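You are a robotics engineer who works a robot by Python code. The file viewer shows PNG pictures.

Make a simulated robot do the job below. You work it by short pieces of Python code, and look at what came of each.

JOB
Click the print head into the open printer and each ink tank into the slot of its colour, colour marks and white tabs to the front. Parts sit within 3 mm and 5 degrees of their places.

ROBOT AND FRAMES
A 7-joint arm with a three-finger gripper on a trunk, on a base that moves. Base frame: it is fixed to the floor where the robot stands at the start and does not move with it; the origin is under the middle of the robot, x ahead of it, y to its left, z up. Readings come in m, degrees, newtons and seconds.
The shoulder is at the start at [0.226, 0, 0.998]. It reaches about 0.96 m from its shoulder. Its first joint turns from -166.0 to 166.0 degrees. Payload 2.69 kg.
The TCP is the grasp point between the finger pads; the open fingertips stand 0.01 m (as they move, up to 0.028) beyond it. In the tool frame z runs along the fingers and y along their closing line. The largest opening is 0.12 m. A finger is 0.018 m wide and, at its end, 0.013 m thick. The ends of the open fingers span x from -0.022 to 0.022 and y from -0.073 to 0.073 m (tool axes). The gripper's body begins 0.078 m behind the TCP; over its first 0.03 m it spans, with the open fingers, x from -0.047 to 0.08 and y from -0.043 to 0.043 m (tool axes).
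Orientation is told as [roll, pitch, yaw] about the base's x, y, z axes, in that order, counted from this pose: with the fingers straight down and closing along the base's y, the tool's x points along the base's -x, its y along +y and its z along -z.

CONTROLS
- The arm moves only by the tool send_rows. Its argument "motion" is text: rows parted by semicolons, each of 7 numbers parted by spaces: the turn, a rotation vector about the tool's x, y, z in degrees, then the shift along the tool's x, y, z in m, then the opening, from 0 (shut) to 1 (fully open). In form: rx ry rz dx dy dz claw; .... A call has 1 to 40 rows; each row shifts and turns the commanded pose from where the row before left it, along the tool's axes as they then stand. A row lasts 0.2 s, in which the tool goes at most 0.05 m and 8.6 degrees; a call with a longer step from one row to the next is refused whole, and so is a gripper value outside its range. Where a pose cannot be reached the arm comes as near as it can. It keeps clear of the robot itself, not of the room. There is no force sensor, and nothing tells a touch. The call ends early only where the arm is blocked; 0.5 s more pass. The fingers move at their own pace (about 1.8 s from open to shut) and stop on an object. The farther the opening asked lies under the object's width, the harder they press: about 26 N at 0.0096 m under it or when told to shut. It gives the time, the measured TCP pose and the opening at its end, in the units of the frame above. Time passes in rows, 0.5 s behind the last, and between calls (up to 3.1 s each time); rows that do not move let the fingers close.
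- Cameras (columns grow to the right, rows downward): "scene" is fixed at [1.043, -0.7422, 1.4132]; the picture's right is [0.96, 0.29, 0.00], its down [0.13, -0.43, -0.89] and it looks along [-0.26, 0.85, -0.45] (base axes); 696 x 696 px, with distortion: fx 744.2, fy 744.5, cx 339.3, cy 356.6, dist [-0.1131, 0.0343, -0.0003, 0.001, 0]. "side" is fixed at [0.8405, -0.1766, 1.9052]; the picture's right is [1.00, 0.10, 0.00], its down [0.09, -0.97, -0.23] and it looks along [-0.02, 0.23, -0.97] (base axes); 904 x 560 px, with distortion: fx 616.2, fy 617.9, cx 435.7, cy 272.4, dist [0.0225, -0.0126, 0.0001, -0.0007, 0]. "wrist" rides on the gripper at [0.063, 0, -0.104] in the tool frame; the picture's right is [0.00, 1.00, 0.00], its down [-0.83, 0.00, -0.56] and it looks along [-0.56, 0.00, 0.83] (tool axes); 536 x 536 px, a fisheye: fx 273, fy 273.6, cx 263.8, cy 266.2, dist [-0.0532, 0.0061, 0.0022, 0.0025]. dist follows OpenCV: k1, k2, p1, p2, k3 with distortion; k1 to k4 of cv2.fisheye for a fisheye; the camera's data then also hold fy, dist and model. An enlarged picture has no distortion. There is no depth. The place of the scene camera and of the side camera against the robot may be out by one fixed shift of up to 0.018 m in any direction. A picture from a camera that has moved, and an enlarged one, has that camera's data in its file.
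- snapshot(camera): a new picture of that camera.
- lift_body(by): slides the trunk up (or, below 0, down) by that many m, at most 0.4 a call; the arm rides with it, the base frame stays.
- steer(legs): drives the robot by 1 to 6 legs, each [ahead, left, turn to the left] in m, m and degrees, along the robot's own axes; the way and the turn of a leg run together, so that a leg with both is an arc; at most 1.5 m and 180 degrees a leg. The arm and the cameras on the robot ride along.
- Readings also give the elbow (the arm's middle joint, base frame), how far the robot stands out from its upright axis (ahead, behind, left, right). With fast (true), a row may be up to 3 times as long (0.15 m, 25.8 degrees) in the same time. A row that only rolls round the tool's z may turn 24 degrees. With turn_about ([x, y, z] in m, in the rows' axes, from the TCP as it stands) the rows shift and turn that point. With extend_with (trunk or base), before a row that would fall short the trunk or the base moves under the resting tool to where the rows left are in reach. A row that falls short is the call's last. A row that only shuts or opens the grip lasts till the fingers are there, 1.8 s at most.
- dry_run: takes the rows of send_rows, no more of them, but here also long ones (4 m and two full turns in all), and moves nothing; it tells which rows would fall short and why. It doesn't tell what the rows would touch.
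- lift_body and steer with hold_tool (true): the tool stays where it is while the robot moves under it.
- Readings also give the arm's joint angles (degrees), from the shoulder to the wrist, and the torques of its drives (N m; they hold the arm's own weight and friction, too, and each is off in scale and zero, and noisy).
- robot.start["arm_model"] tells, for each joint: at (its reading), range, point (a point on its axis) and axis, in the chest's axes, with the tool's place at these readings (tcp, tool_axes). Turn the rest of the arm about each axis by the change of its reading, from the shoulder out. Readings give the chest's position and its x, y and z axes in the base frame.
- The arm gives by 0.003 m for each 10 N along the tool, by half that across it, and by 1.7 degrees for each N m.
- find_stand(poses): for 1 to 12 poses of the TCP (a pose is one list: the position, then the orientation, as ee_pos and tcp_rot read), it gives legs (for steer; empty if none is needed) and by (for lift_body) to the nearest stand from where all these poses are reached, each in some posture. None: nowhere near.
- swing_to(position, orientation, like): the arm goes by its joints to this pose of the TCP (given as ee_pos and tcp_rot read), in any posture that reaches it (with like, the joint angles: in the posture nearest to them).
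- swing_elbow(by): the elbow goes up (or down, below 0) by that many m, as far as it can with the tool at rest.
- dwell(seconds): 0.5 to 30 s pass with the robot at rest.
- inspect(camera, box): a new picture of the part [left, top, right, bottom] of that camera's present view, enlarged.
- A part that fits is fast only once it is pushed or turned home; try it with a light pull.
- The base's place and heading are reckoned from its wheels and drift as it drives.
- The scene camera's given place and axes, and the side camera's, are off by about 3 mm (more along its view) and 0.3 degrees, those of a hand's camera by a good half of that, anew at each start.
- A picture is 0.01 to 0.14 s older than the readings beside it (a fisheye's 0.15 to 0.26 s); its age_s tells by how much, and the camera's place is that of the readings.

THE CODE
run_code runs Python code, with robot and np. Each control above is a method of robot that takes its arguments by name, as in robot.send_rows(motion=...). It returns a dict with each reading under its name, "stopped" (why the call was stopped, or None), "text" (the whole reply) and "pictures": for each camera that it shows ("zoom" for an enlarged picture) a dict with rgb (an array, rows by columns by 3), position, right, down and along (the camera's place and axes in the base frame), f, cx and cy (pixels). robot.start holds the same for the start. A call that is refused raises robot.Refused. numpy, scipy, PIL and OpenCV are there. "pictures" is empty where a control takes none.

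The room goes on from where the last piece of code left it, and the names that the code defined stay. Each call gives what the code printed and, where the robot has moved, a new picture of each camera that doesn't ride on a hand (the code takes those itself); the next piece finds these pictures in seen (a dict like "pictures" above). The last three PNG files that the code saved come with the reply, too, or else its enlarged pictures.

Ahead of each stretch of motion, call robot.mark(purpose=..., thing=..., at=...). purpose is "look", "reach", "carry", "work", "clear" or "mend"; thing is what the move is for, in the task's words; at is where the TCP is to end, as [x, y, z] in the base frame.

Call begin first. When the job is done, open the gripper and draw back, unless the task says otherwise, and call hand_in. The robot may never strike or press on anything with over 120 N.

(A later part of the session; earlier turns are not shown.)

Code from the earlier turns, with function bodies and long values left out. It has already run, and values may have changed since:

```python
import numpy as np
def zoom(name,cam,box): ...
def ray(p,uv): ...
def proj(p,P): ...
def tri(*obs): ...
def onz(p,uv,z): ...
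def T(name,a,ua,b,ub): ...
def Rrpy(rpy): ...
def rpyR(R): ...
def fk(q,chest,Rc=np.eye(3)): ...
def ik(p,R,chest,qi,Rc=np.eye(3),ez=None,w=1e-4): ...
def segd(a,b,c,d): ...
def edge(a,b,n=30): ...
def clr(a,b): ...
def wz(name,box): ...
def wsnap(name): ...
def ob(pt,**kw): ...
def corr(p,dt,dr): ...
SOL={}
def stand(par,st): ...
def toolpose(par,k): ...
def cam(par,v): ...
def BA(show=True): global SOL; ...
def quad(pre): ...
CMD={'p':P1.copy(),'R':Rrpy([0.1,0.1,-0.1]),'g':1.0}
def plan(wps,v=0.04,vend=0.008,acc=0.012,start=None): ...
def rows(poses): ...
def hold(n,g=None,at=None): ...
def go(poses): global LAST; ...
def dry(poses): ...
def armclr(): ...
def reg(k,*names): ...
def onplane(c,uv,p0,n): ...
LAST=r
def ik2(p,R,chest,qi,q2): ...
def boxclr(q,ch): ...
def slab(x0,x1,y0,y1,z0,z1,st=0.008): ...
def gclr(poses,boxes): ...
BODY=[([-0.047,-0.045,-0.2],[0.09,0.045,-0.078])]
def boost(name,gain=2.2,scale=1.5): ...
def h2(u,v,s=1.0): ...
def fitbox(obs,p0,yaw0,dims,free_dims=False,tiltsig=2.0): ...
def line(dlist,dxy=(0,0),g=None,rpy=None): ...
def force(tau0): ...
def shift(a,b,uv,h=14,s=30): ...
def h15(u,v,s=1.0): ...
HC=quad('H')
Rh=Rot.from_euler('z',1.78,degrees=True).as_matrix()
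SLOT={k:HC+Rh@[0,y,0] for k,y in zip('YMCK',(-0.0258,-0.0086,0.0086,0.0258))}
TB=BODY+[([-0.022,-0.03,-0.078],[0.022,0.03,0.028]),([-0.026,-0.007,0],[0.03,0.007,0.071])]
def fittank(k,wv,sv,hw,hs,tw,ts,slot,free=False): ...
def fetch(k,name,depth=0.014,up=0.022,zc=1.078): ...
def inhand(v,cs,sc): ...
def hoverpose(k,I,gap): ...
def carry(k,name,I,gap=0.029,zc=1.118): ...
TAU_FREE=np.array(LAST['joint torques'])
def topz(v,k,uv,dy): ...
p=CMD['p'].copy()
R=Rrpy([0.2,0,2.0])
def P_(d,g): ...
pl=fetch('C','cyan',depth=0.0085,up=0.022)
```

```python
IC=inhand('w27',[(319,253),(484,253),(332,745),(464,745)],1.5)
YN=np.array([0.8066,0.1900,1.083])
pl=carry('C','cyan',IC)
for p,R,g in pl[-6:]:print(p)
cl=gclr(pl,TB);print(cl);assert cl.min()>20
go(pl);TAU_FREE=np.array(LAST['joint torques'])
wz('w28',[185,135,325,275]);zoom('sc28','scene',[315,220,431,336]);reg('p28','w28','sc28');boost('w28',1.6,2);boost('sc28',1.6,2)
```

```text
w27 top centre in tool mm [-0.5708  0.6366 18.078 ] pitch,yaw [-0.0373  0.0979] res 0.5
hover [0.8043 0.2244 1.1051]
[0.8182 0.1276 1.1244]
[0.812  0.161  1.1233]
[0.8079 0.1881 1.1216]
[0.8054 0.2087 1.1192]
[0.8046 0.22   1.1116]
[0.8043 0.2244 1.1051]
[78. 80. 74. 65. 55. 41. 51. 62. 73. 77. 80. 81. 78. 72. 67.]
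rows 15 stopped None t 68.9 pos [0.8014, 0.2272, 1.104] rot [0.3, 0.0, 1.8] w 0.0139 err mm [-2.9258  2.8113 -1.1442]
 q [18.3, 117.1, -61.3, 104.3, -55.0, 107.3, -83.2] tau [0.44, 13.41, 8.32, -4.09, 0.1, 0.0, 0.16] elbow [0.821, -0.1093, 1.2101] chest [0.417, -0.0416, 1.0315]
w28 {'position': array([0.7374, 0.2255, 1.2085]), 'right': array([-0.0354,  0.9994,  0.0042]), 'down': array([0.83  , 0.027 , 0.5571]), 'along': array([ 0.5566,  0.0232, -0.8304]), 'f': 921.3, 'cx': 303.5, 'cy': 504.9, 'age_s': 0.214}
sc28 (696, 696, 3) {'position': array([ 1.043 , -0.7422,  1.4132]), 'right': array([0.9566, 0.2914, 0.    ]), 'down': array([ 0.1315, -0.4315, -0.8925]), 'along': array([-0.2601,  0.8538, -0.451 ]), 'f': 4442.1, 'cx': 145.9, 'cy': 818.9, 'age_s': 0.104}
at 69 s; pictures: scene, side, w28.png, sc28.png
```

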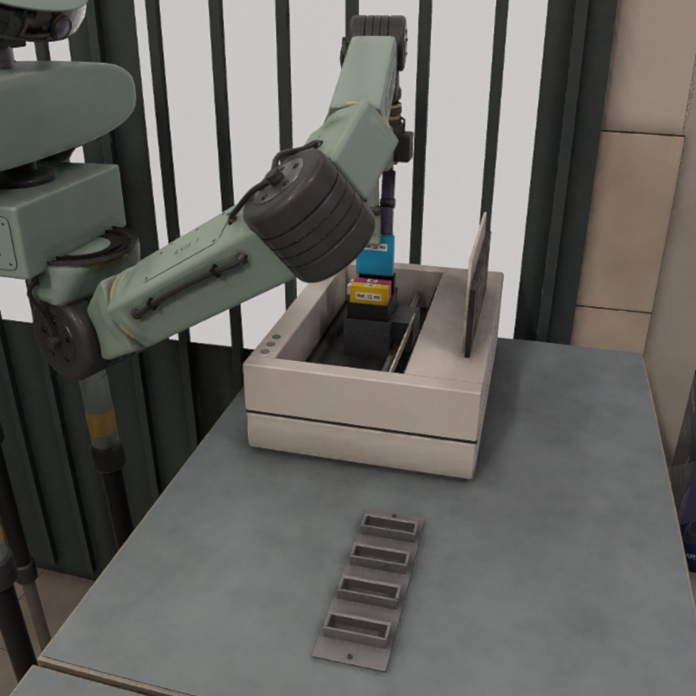

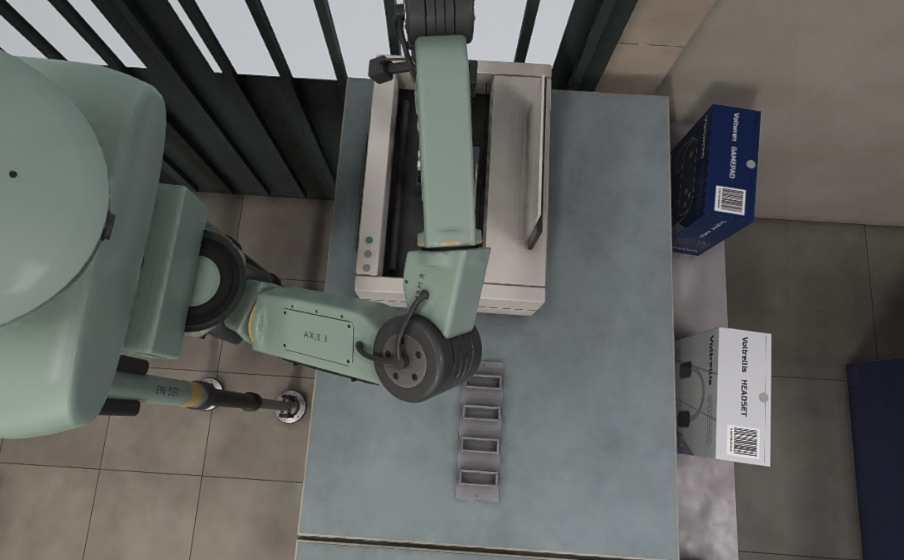

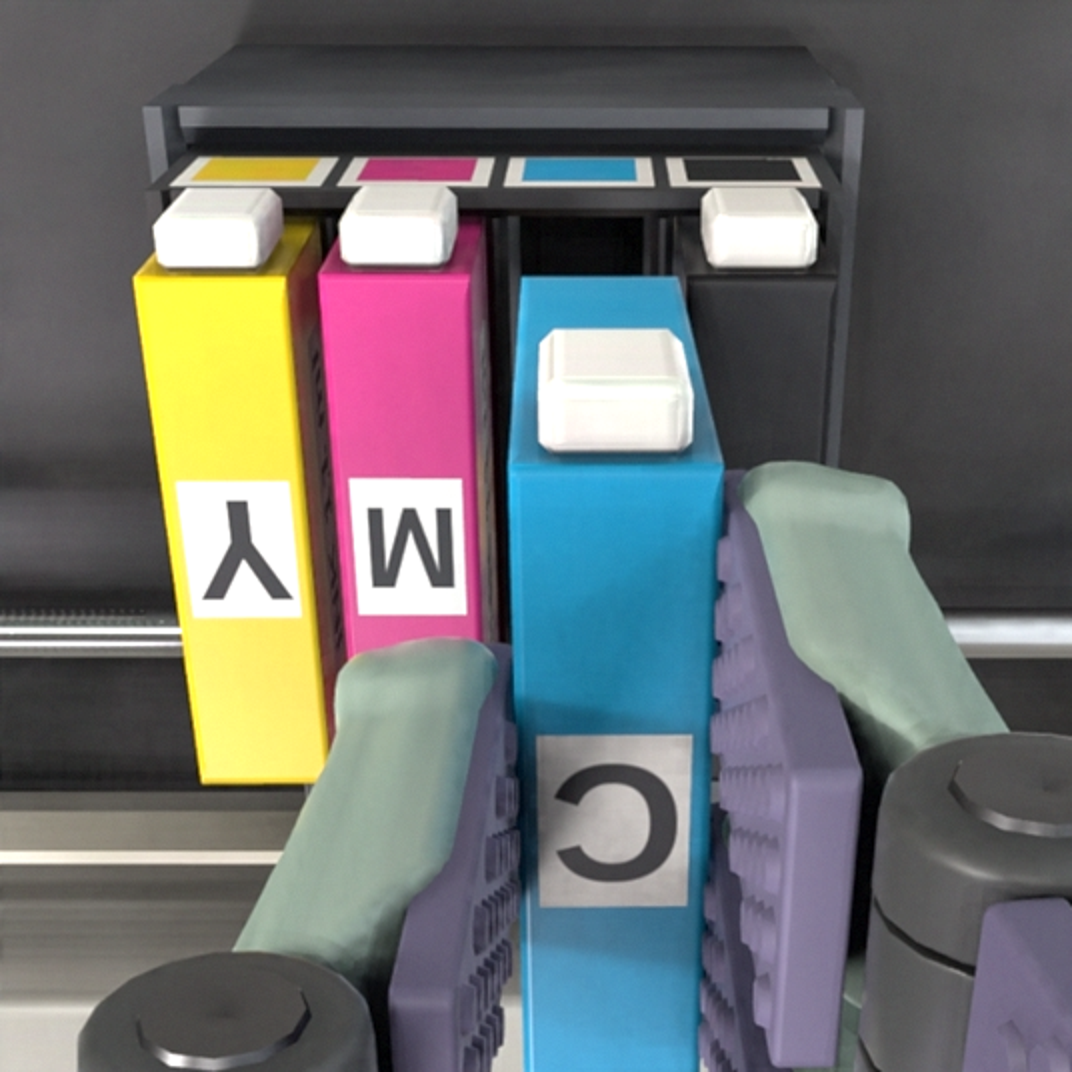

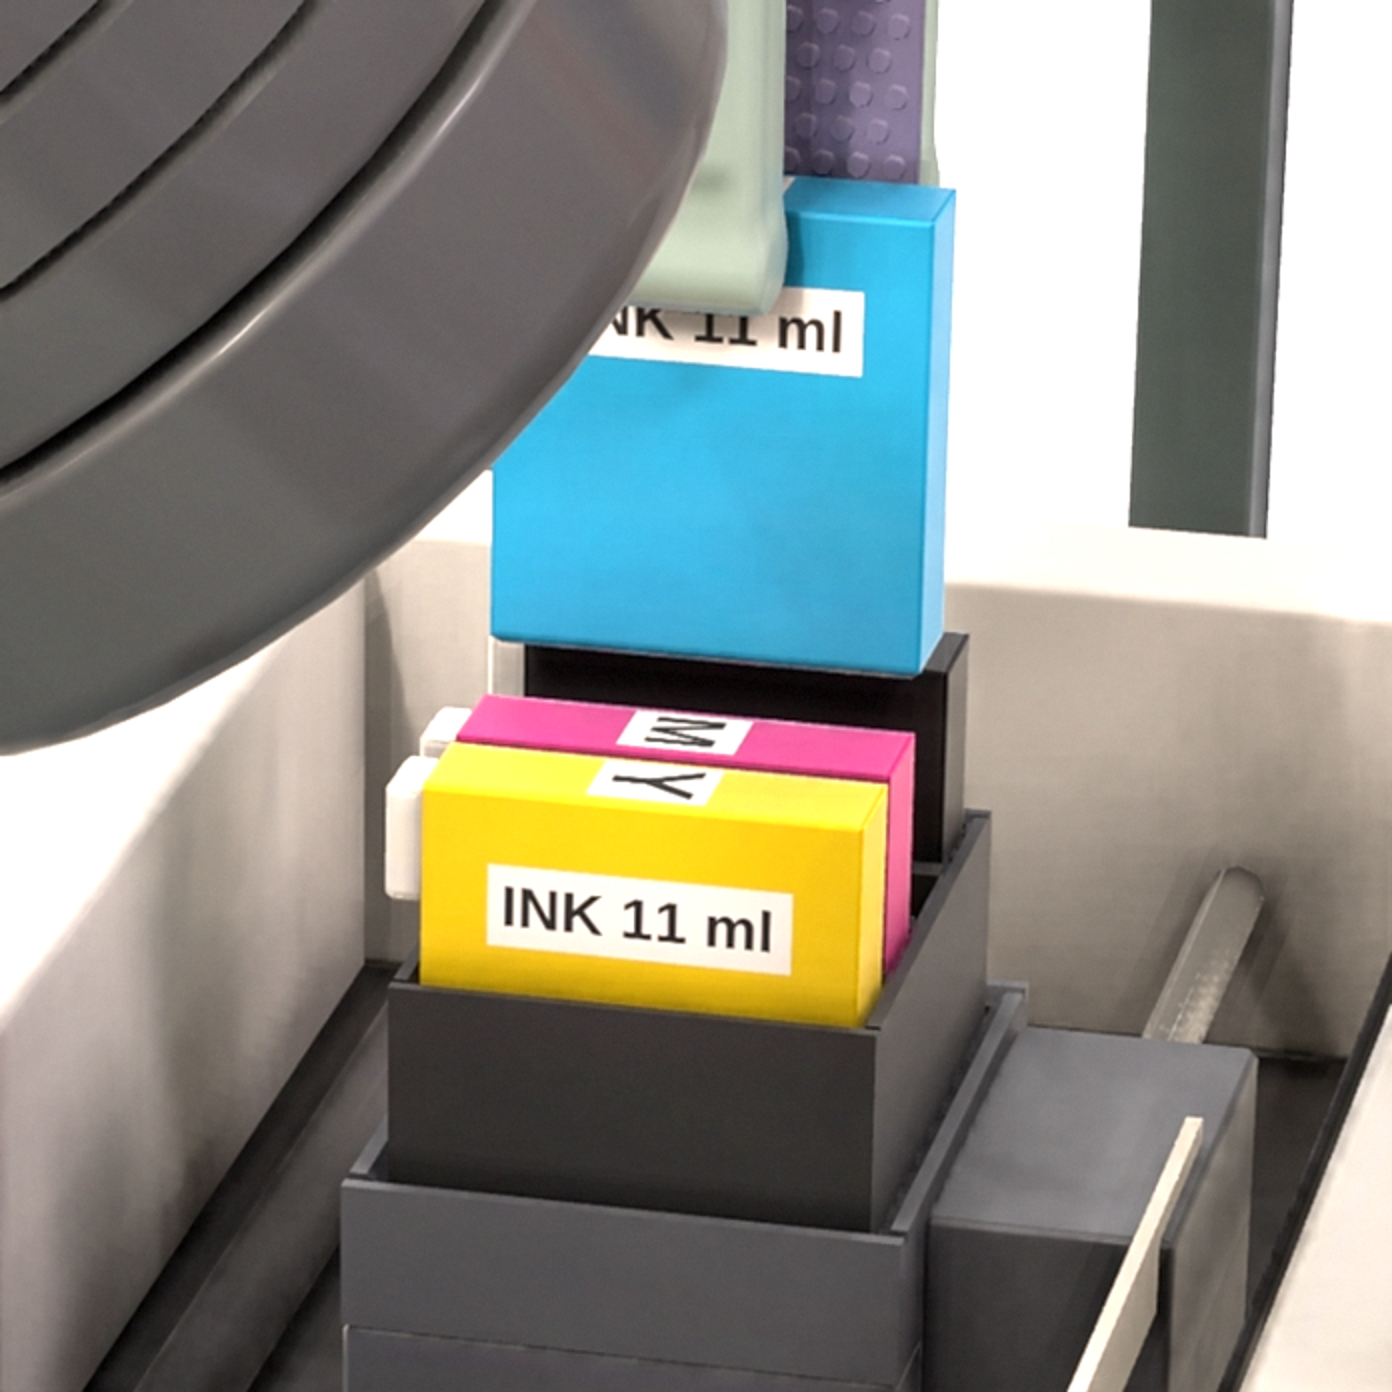

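```python
x,dB=fittank('p28','w28','sc28',dict(Y0=(170,186),Y1=(321,186),M0=(337,186),M1=(488,186),C0=(504,186),C1=(655,187),K0=(670,187),K1=(822,187),D2=(499,217),D3=(657,217)),
 dict(nf=(389,987),nb=(875,1036),fb=(990,812)),
 {(-1,-1,0):(509,464),(-1,1,0):(723,465),(-1,-1,1):(521,277),(-1,1,1):(678,277)},
 {(1,-1,0):(935,224),(1,1,0):(956,189),(-1,-1,1):(492,638),(1,-1,1):(920,675),(1,1,1):(942,634)},'C')
```

```text
res max 2.9 pose corr [0.0563 0.5815 1.3948 2.3402 1.556  0.9477] dims [0.0518 0.014  0.055 ] rpy [-0.9641 -0.0034  2.0449]
top-slot mm [-0.7315  3.2135 83.9416] bottom-slot mm [-0.6952  2.2888 28.9537]
at 69 s; pictures: none, as the robot has not moved
```

```python
robot.mark(purpose='carry',thing='cyan ink tank',at=[0.8031,0.2255,1.057])
go(line([-2,-6,-9,-9,-8,-6,-4.5,-2.5],(0.9,-3.2),rpy=[1.1,0,1.9]));F=force(TAU_FREE)
if F[2]>-8:
    go(hold(1,0.021))
wz('w29',[185,135,325,275]);zoom('sc29','scene',[315,240,431,356]);reg('p29','w29','sc29');boost('w29',1.6,2);boost('sc29',1.6,2)
```

```text
rows 8 stopped None t 70.8 pos [0.8024, 0.2245, 1.0592] rot [1.4, 0.2, 1.8] w 0.0139 err mm [-2.8258  3.3113  1.0558]
 q [20.5, 112.8, -63.5, 110.8, -58.4, 102.8, -82.1] tau [1.03, 12.18, 6.83, -3.02, -0.03, 0.76, 0.16] elbow [0.833, -0.1253, 1.1852] chest [0.4169, -0.0415, 1.0315]
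force by tool N [ 0.1 -2.3 -4.7]
rows 1 stopped None t 71.4 pos [0.8025, 0.2237, 1.0567] rot [1.0, 0.1, 1.9] w 0.0217 err mm [-2.7258  2.5113 -1.4442]
 q [20.4, 113.0, -63.6, 110.7, -58.4, 103.1, -82.1] tau [-0.53, 13.03, 8.06, -4.5, 0.07, 0.07, 0.15] elbow [0.8322, -0.1284, 1.1874] chest [0.417, -0.0416, 1.0314]
w29 {'position': array([0.7398, 0.2186, 1.1614]), 'right': array([-0.0356,  0.9992,  0.0174]), 'down': array([0.8313, 0.0199, 0.5554]), 'along': array([ 0.5546,  0.0343, -0.8313]), 'f': 921.3, 'cx': 303.5, 'cy': 504.9, 'age_s': 0.21}
sc29 (696, 696, 3) {'position': array([ 1.043 , -0.7422,  1.4132]), 'right': array([0.9566, 0.2914, 0.    ]), 'down': array([ 0.1315, -0.4315, -0.8925]), 'along': array([-0.2601,  0.8538, -0.451 ]), 'f': 4448.7, 'cx': 145.8, 'cy': 699.5, 'age_s': 0.099}
at 71 s; pictures: scene, side, w29.png, sc29.png
```

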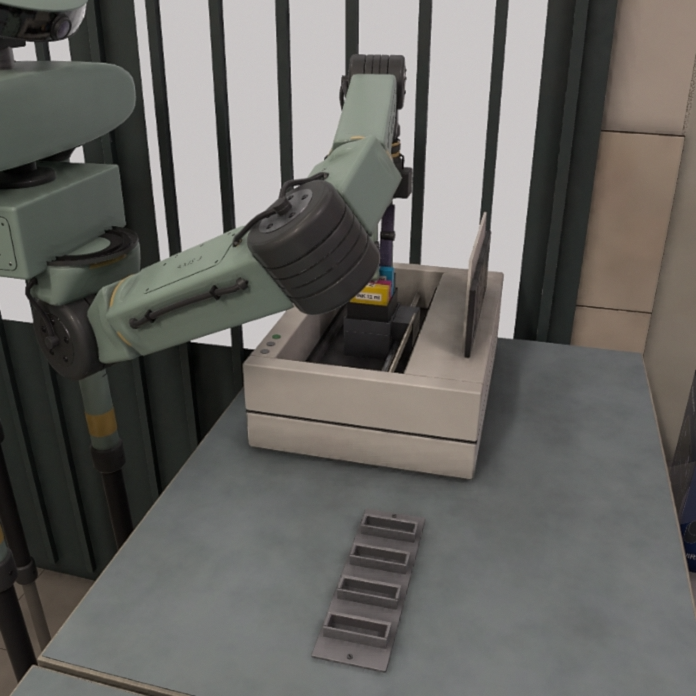

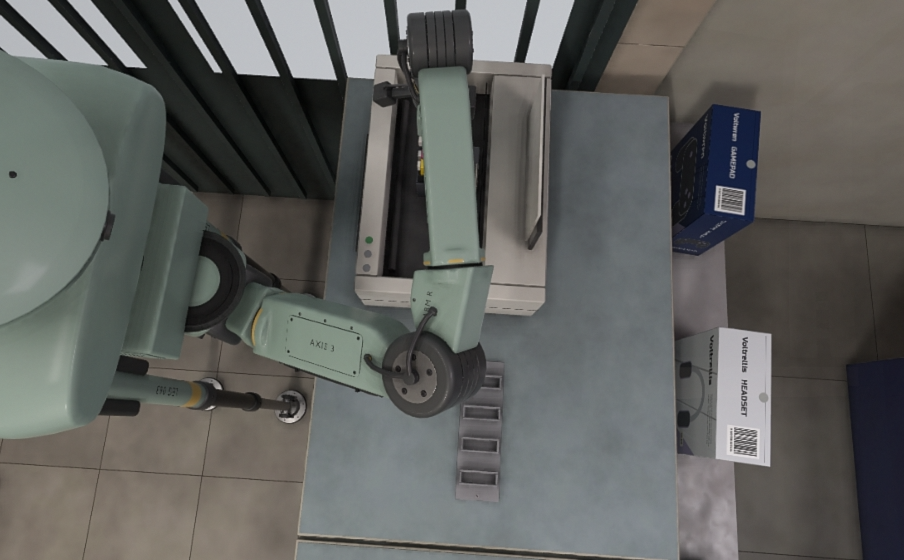

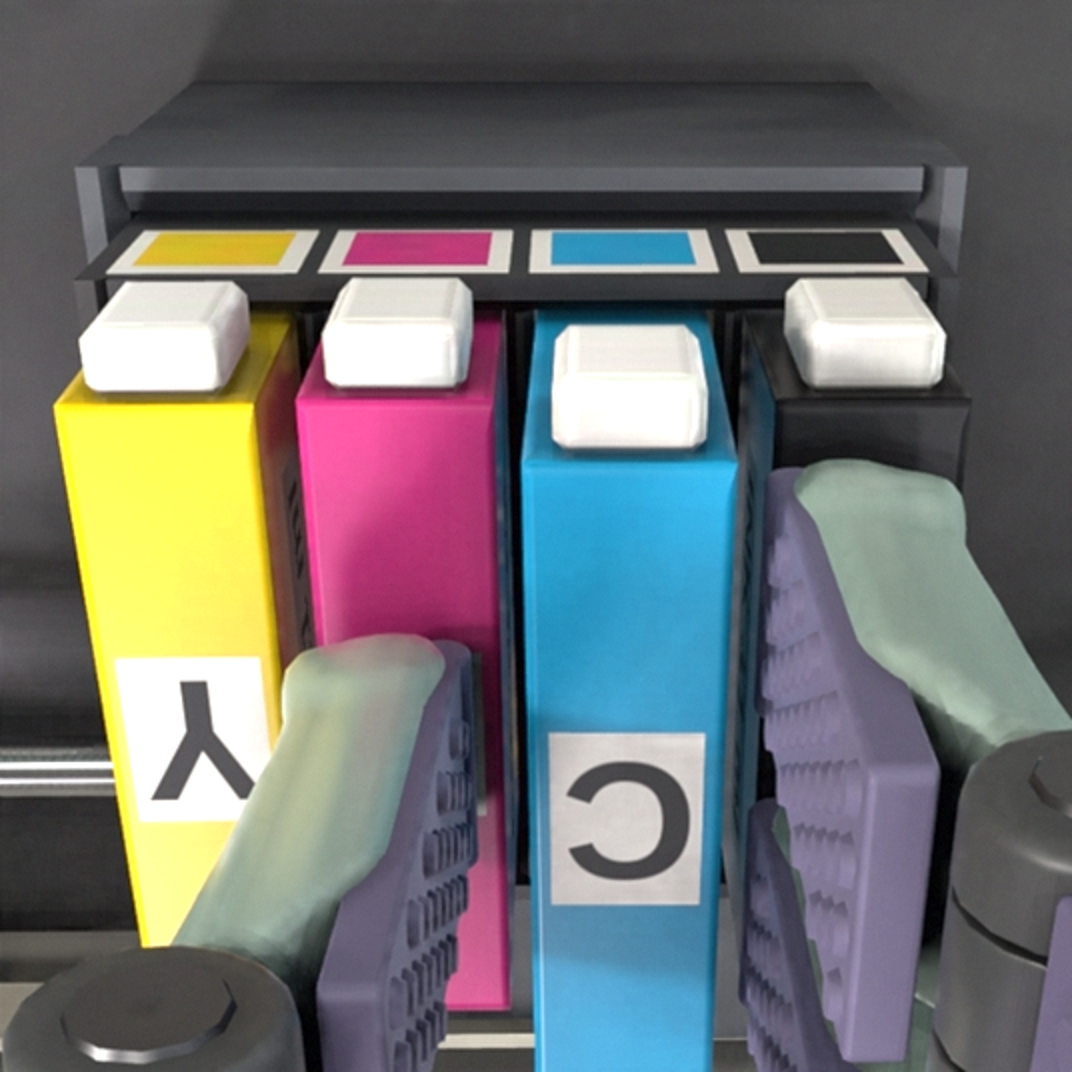

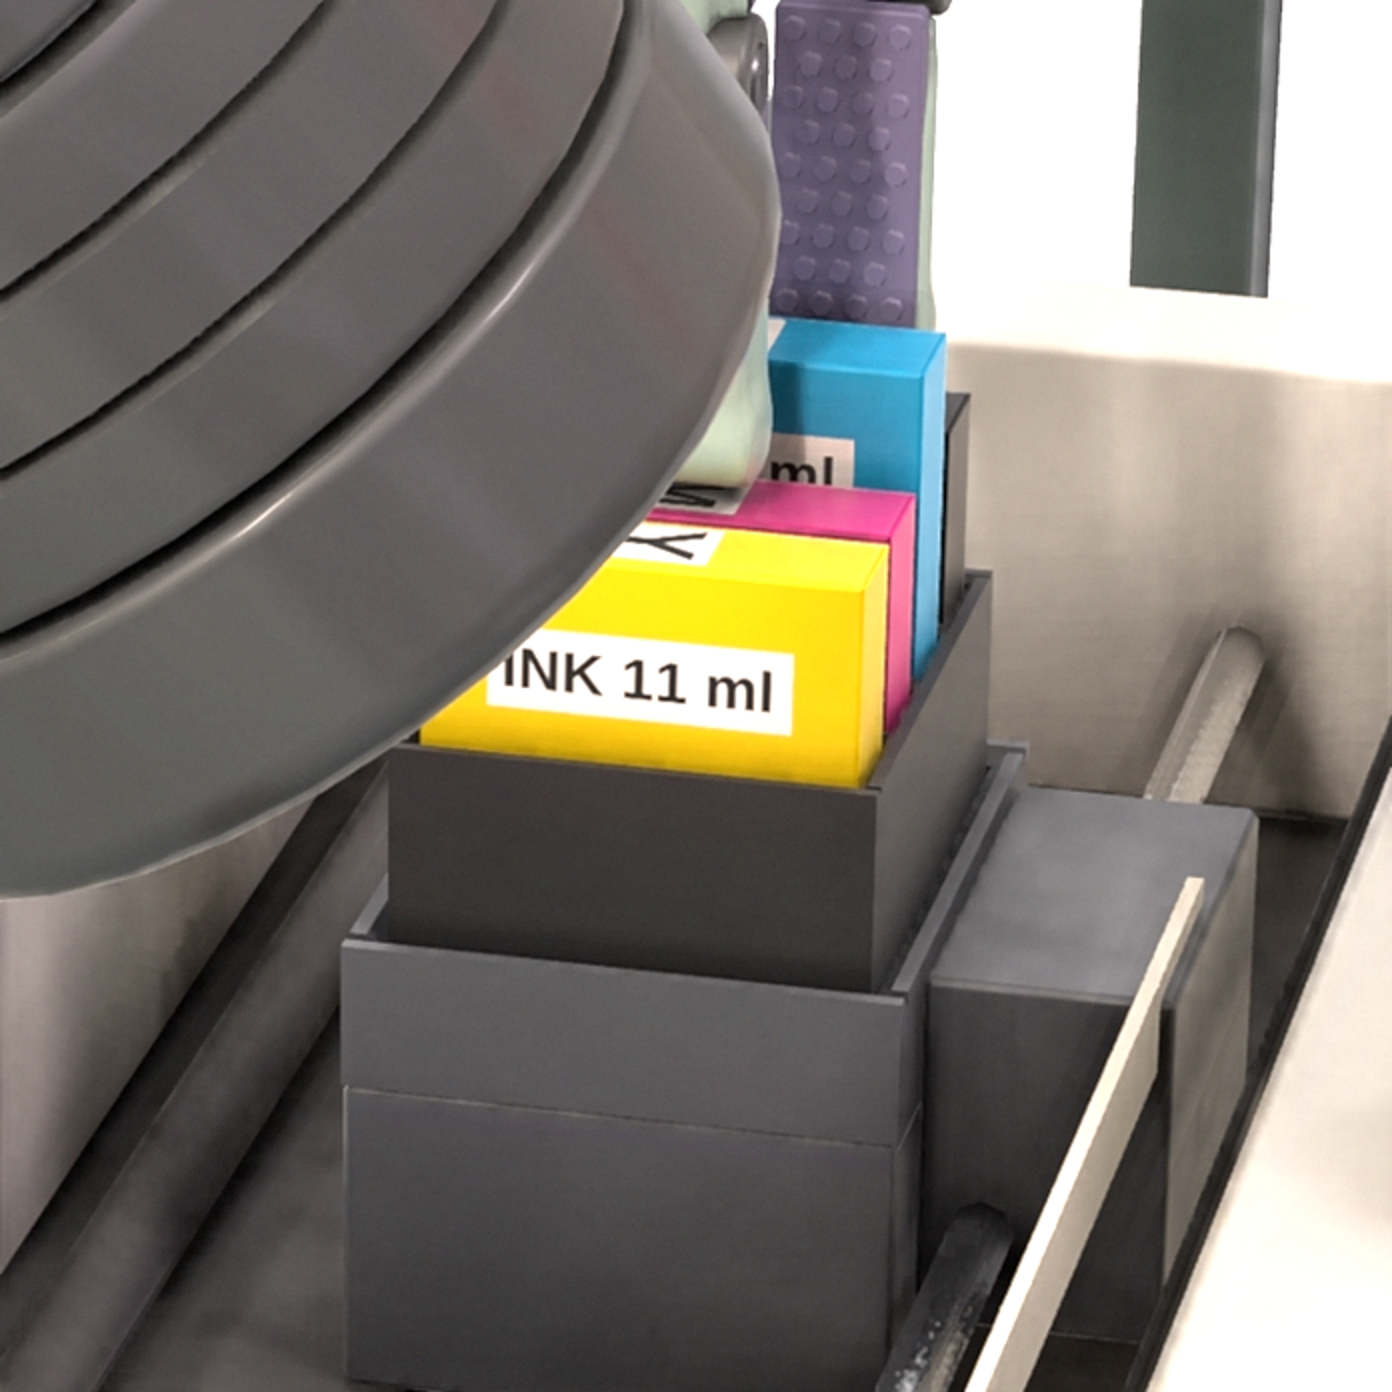

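```python
topz('sc29','C',(946,334),0.007)
robot.mark(purpose='work',thing='cyan ink tank',at=[0.8031,0.2255,1.051])
p=CMD['p'].copy();R=Rrpy([0.2,0,1.9])
pl=[P_([0,0.5,7],0.021),P_([0.5,1.5,14],0.021),P_([1,2.2,16],0.0),P_([1,2.2,15],0.0)]+[P_([1,2.2,z],0.0) for z in(11,7,3,-1,-5,-8.5,-11.5,-14)]
go(pl);force(TAU_FREE)
wz('w30',[185,135,325,275]);zoom('sc30','scene',[315,240,431,356]);reg('p30','w30','sc30');boost('w30',1.6,2);boost('sc30',1.6,2)
```

```text
C [25.6436  7.8003 37.4693]
rows 12 stopped None t 74.0 pos [0.8037, 0.2262, 1.0521] rot [0.2, -0.4, 1.8] w 0.0001 err mm [-2.5258  2.8113  7.9558]
 q [19.5, 112.9, -64.9, 110.7, -59.2, 103.1, -81.8] tau [0.11, 9.69, 2.0, 0.15, 0.43, -0.05, 0.24] elbow [0.8345, -0.1235, 1.1861] chest [0.416, -0.0423, 1.0322]
force by tool N [ -2.   -0.5 -20.5]
w30 {'position': array([0.7402, 0.2237, 1.1563]), 'right': array([-0.0368,  0.9994,  0.0031]), 'down': array([0.8277, 0.0287, 0.5605]), 'along': array([ 0.56  ,  0.0232, -0.8282]), 'f': 921.3, 'cx': 303.5, 'cy': 504.9, 'age_s': 0.205}
sc30 (696, 696, 3) {'position': array([ 1.043 , -0.7422,  1.4132]), 'right': array([0.9566, 0.2914, 0.    ]), 'down': array([ 0.1315, -0.4315, -0.8925]), 'along': array([-0.2601,  0.8538, -0.451 ]), 'f': 4448.7, 'cx': 145.8, 'cy': 699.5, 'age_s': 0.095}
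at 74 s; pictures: scene, side, w30.png, sc30.png
```

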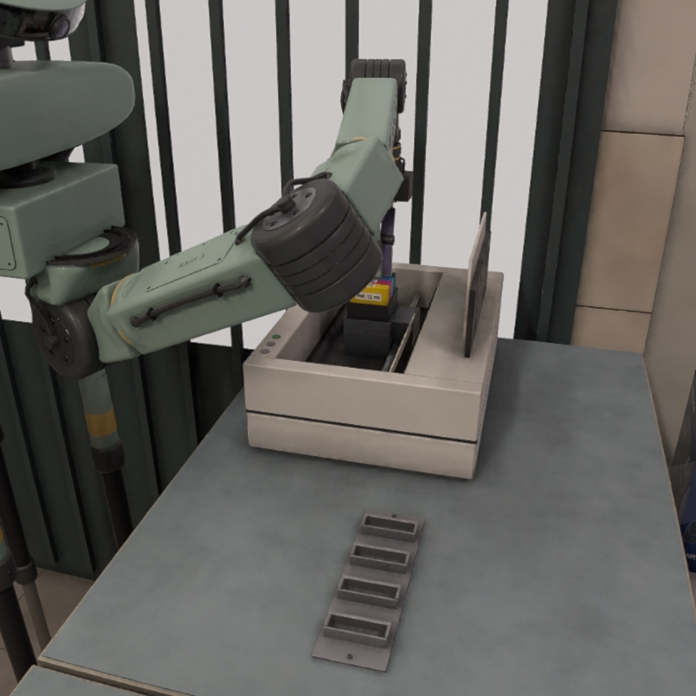

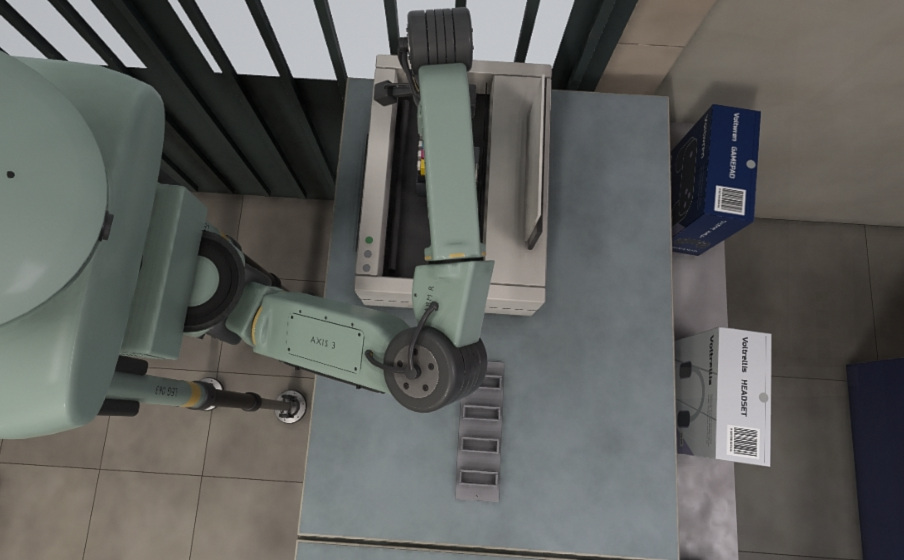

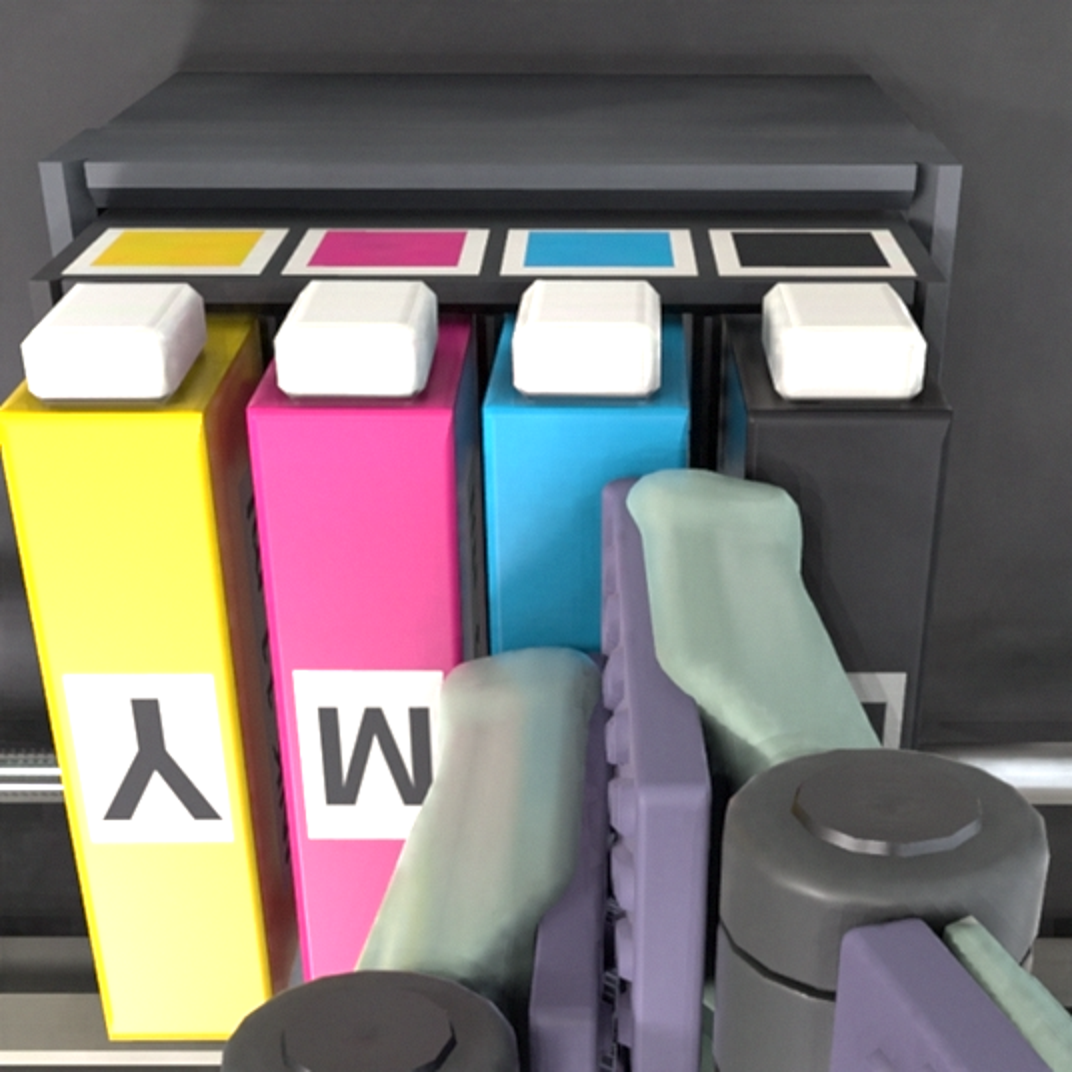

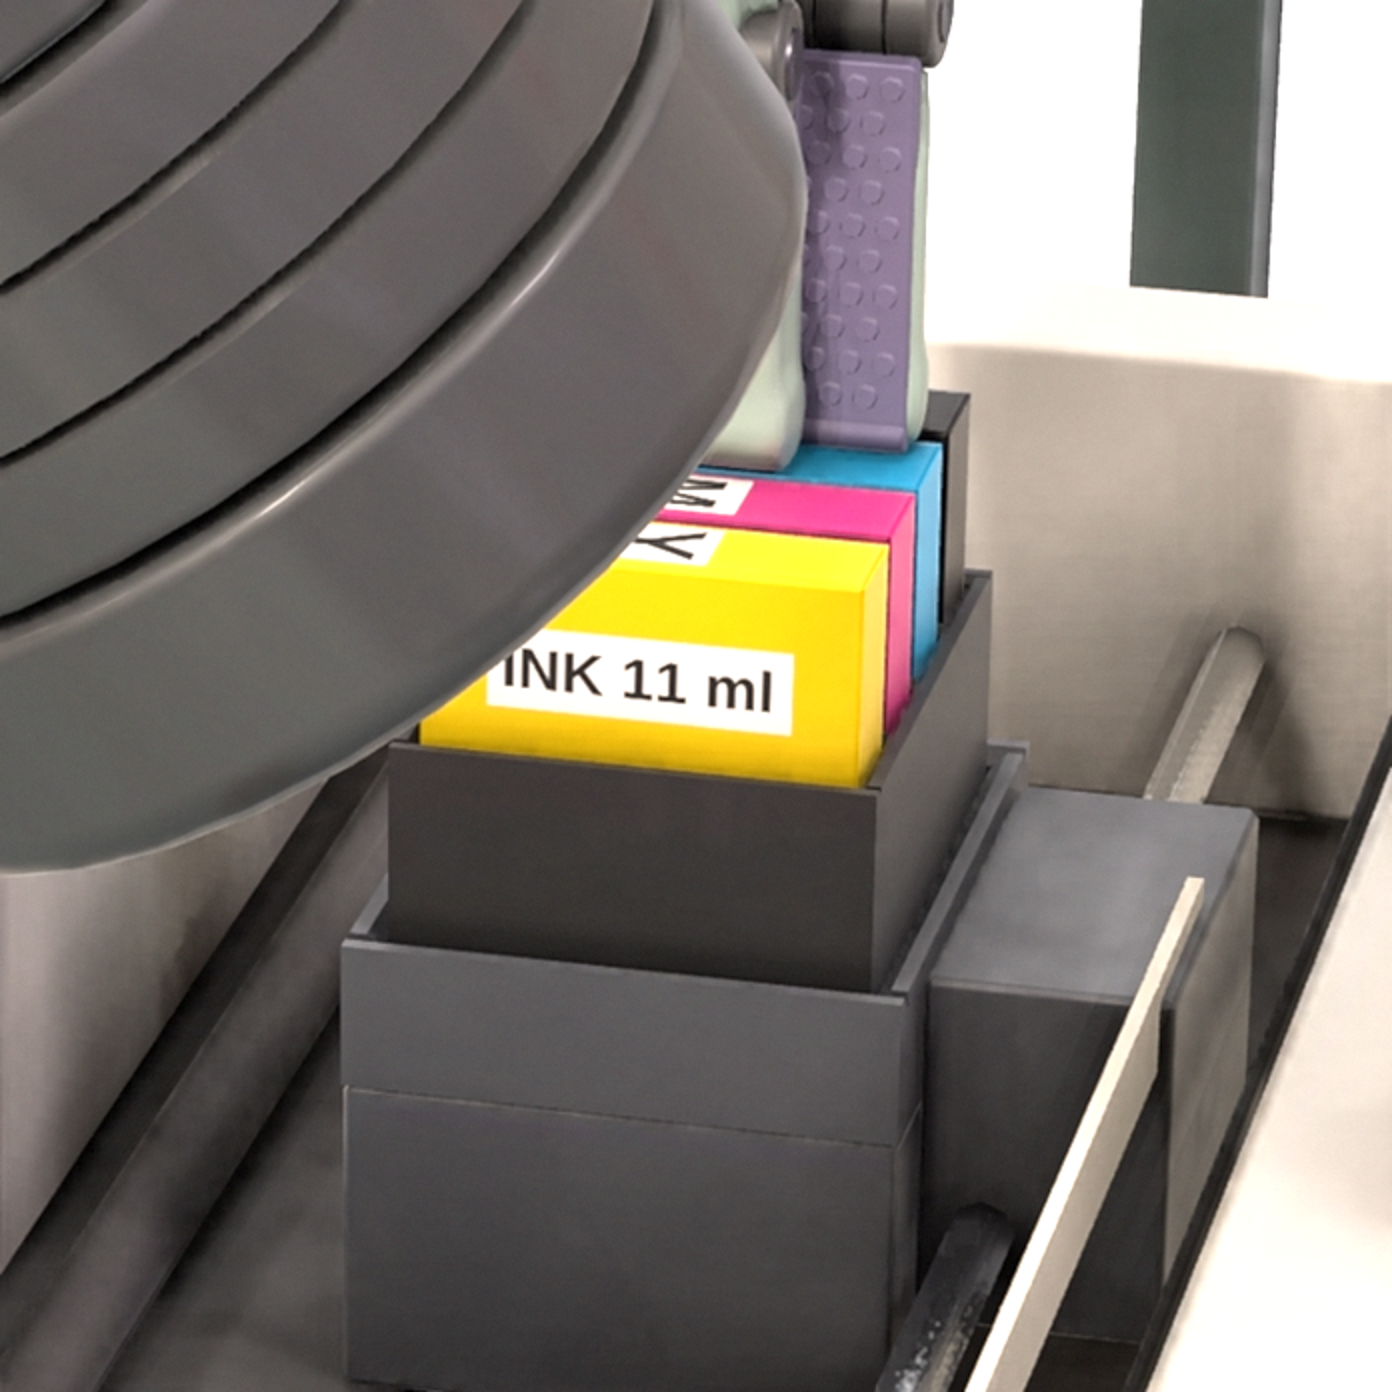

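```python
robot.mark(purpose='clear',thing='cyan ink tank',at=[0.735,0.12,1.16])
p=CMD['p'].copy()
pl=plan([([p[0],p[1]-0.001,1.075],None,0.004),([0.785,0.195,1.13],None,0.06),([0.735,0.12,1.16],[0,0,1],0.12)],v=0.03)
pl+=hold(1,0.12,pl[-1])
go(pl)
zoom('sc31','scene',[315,240,431,356]);zoom('side31','side',[395,110,490,205]);wsnap('w31');boost('sc31',1.6,2);boost('side31',1.5,1.2)
```

```text
rows 10 stopped None t 76.2 pos [0.7339, 0.122, 1.1582] rot [0.4, -0.3, 0.9] w 0.1202 err mm [-1.1  2.  -1.8]
 q [33.2, 116.9, -42.2, 114.1, -41.7, 114.5, -76.9] tau [-0.56, 10.4, 5.61, -5.19, 0.11, 0.03, 0.11] elbow [0.7887, -0.193, 1.2177] chest [0.4162, -0.042, 1.0331]
sc31 (696, 696, 3) {'position': array([ 1.043 , -0.7422,  1.4132]), 'right': array([0.9566, 0.2914, 0.    ]), 'down': array([ 0.1315, -0.4315, -0.8925]), 'along': array([-0.2601,  0.8538, -0.451 ]), 'f': 4448.7, 'cx': 145.8, 'cy': 699.5, 'age_s': 0.091}
side31 (564, 904, 3) {'position': array([ 0.8405, -0.1766,  1.9052]), 'right': array([0.9953, 0.0972, 0.    ]), 'down': array([ 0.0946, -0.969 , -0.228 ]), 'along': array([-0.0222,  0.2269, -0.9737]), 'f': 3674.7, 'cx': 411.4, 'cy': 964.6, 'age_s': 0.079}
at 76 s; pictures: scene, side, w31.png, sc31.png, side31.png
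```

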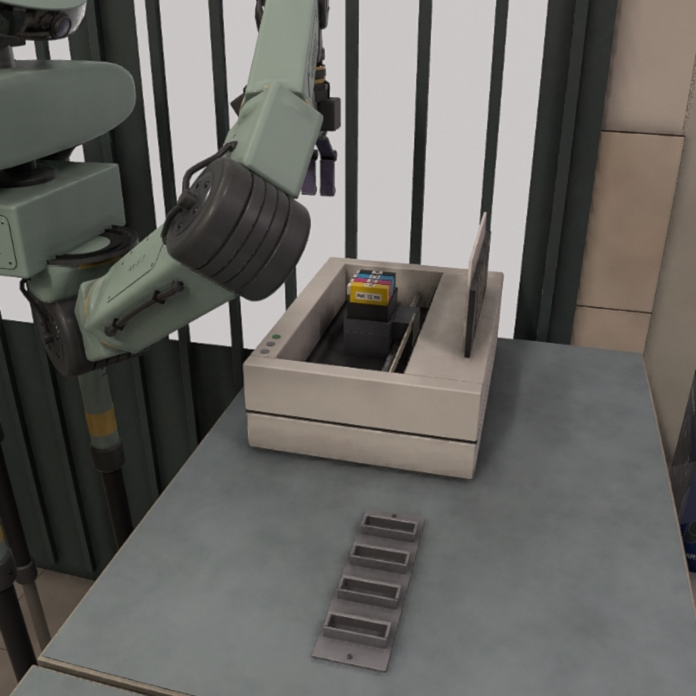

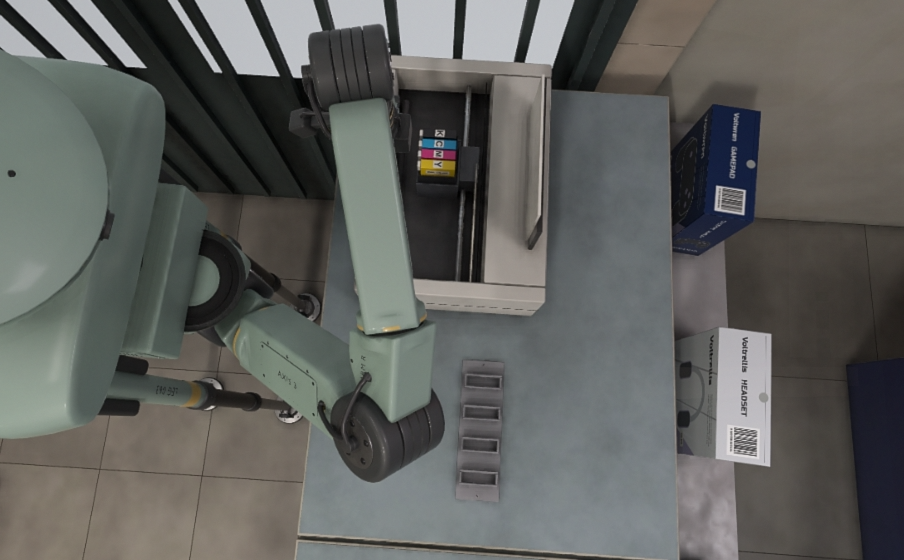

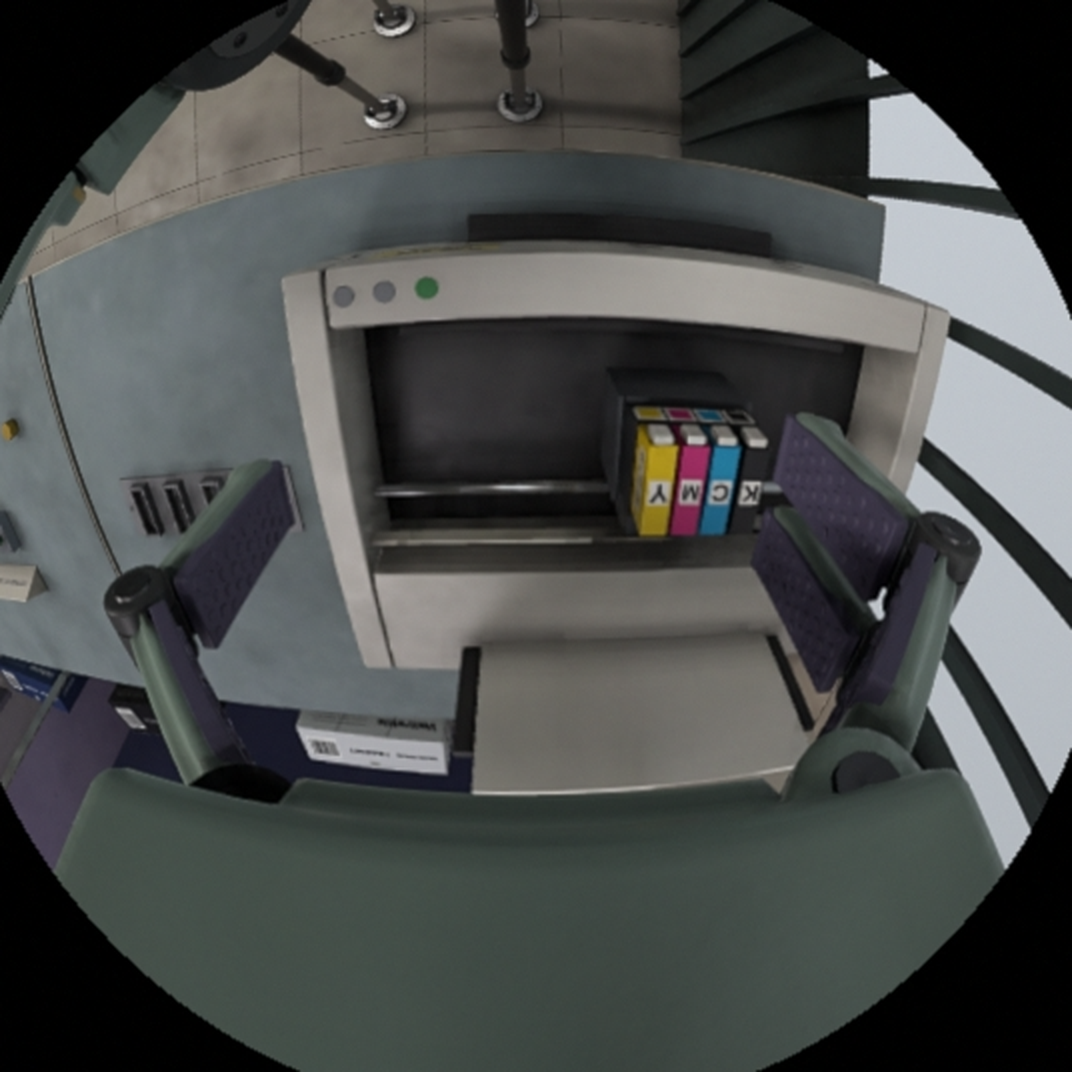

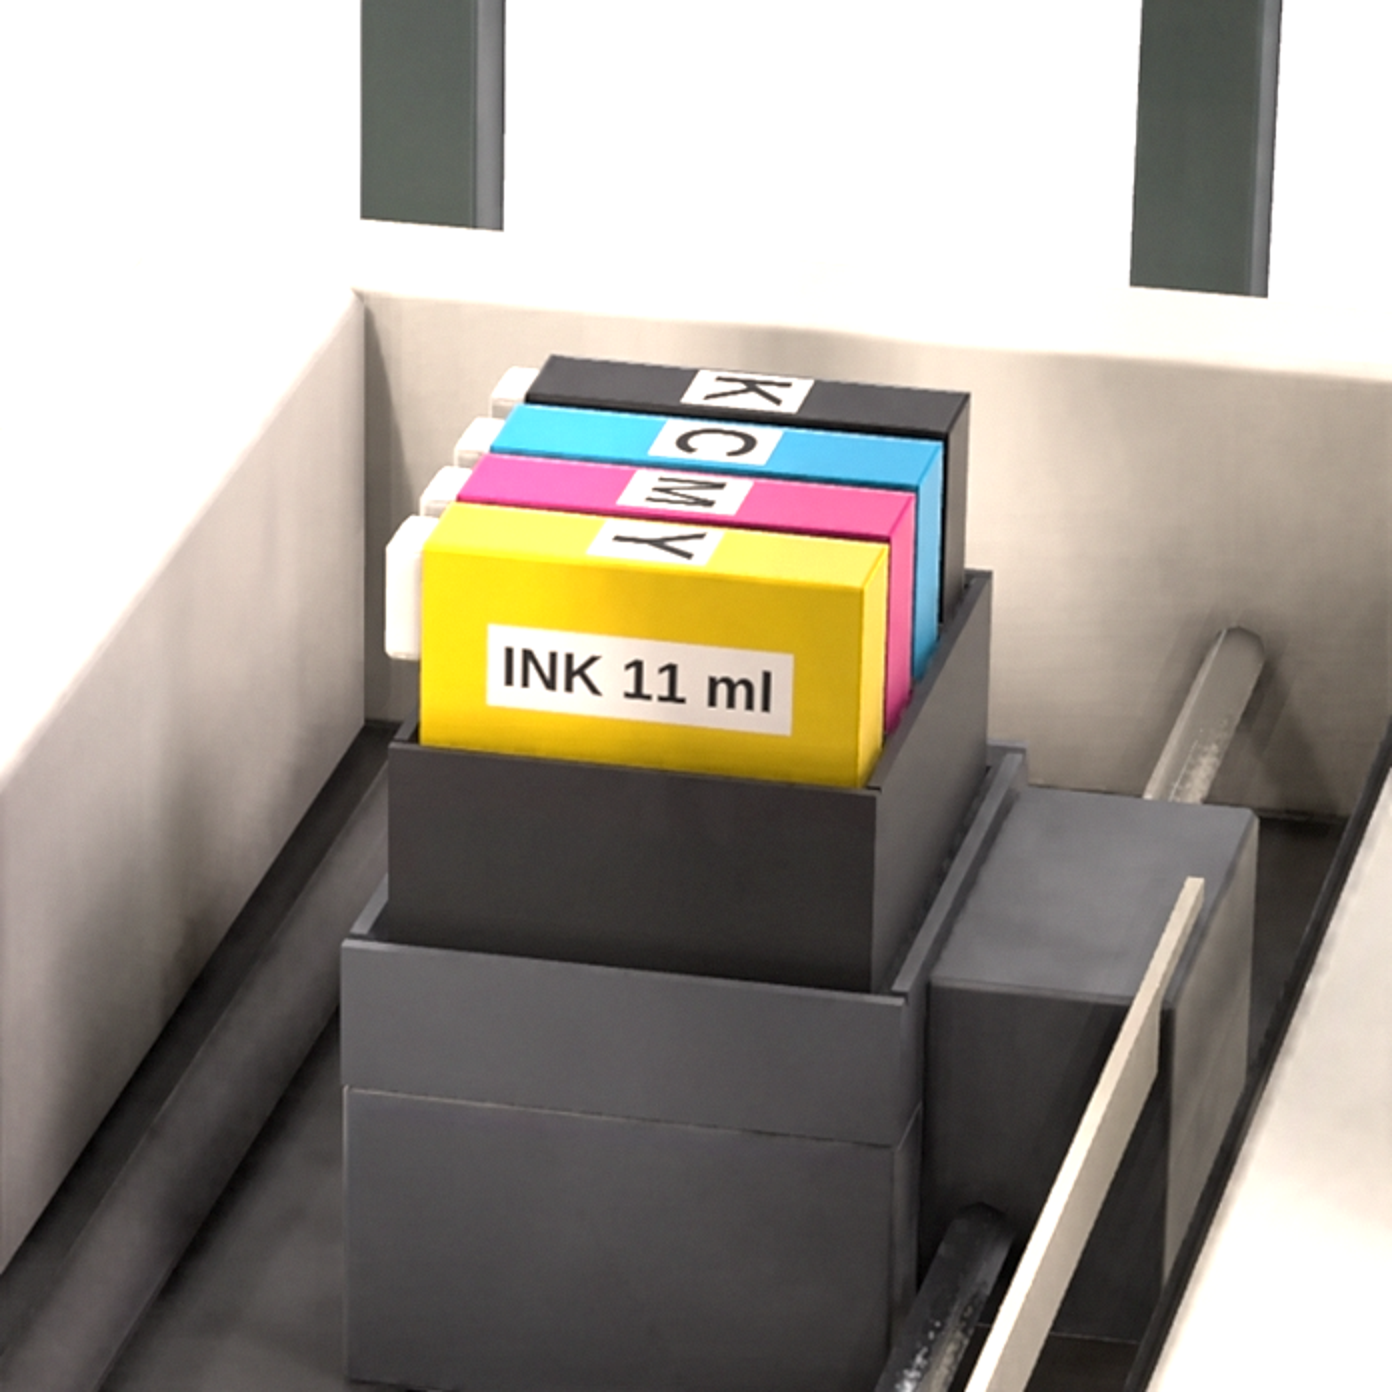

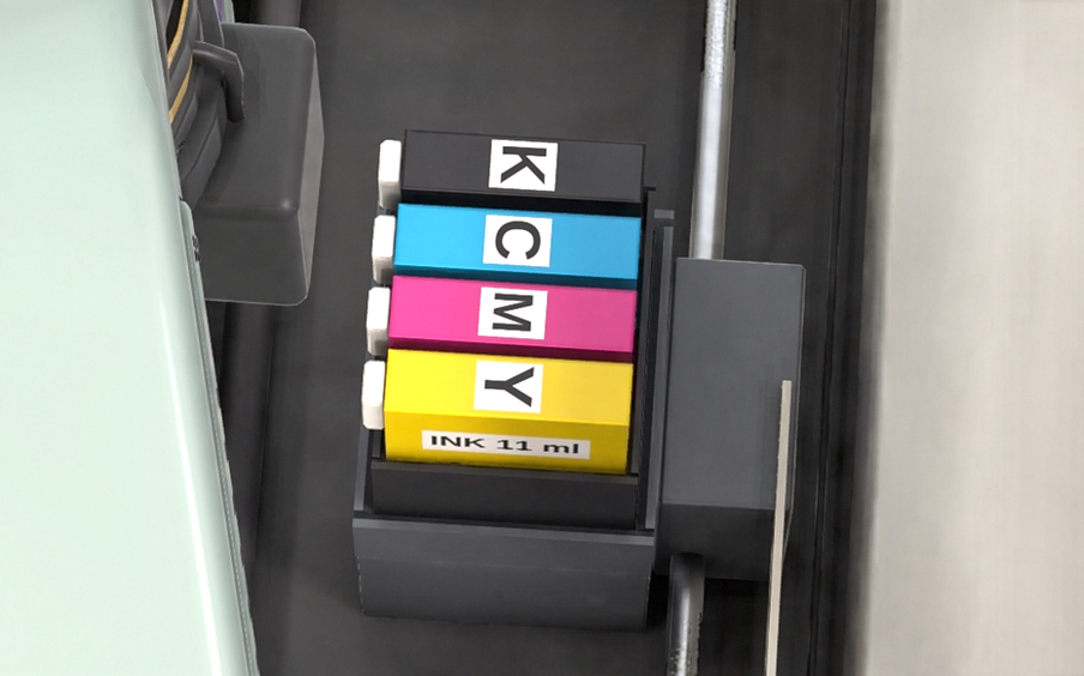

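```python
reg('p31','sc31','side31')
cs=cam(SOL,'sc31');cd=cam(SOL,'side31')
def s12(u,v):return((u+.5)/1.2-.5,(v+.5)/1.2-.5)
for k,a,b,c,d in[('Y',(453,502),(887,544),(390,349),(633,363)),('M',(486,454),(914,493),(394,276),(636,290)),('C',(520,404),(942,442),(399,204),(640,218)),('K',(552,354),(970,392),(405,130),(645,144))]:
    A,_=tri((cs,h2(*a)[:2]),(cd,s12(*c)));B,_=tri((cs,h2(*b)[:2]),(cd,s12(*d)));e=B-A
    print(k,'offset from slot mm',np.round(Rh.T@((A+B)/2-SLOT[k])*1000-[0,7,0],1),'yaw',round(np.degrees(np.arctan2(e[1],e[0]))-1.78,1),'pitch',round(np.degrees(e[2]/np.linalg.norm(e)),1))
print('head vs carriage mm',(HC-quad('car'))*1000,'head top over carriage floor',(HC[2]-quad('gold')[2])*1000,'head height on the table',(quad('h')[2]-np.mean([SOL[n][2] for n in('hb_nf','hb_nb','hb_ff')]))*1000)
```

```text
Y offset from slot mm [ 0.3  0.1 24.2] yaw 0.4 pitch -0.4
M offset from slot mm [-0.  -0.3 24. ] yaw 0.3 pitch -0.1
C offset from slot mm [-0.  -1.  24.2] yaw 0.2 pitch -0.1
K offset from slot mm [ 0.  -1.  24.4] yaw 0.3 pitch -0.3
car [0.8033 0.2169 0.9779] size 0.0666 0.0798 yaw 1.75 1.76
gold [0.8182 0.217  0.9602] size 0.012 0.0494 yaw 3.02 1.84
h [1.0749 0.2246 0.9015] size 0.0578 0.0709 yaw 12.22 12.14
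head vs carriage mm [ 0.0565 -0.0041 24.1278] head top over carriage floor 41.88682455053283 head height on the table 40.91949833768594
at 76 s; pictures: none, as the robot has not moved
```

Request:
hand_in()

```text
Handed in.
```

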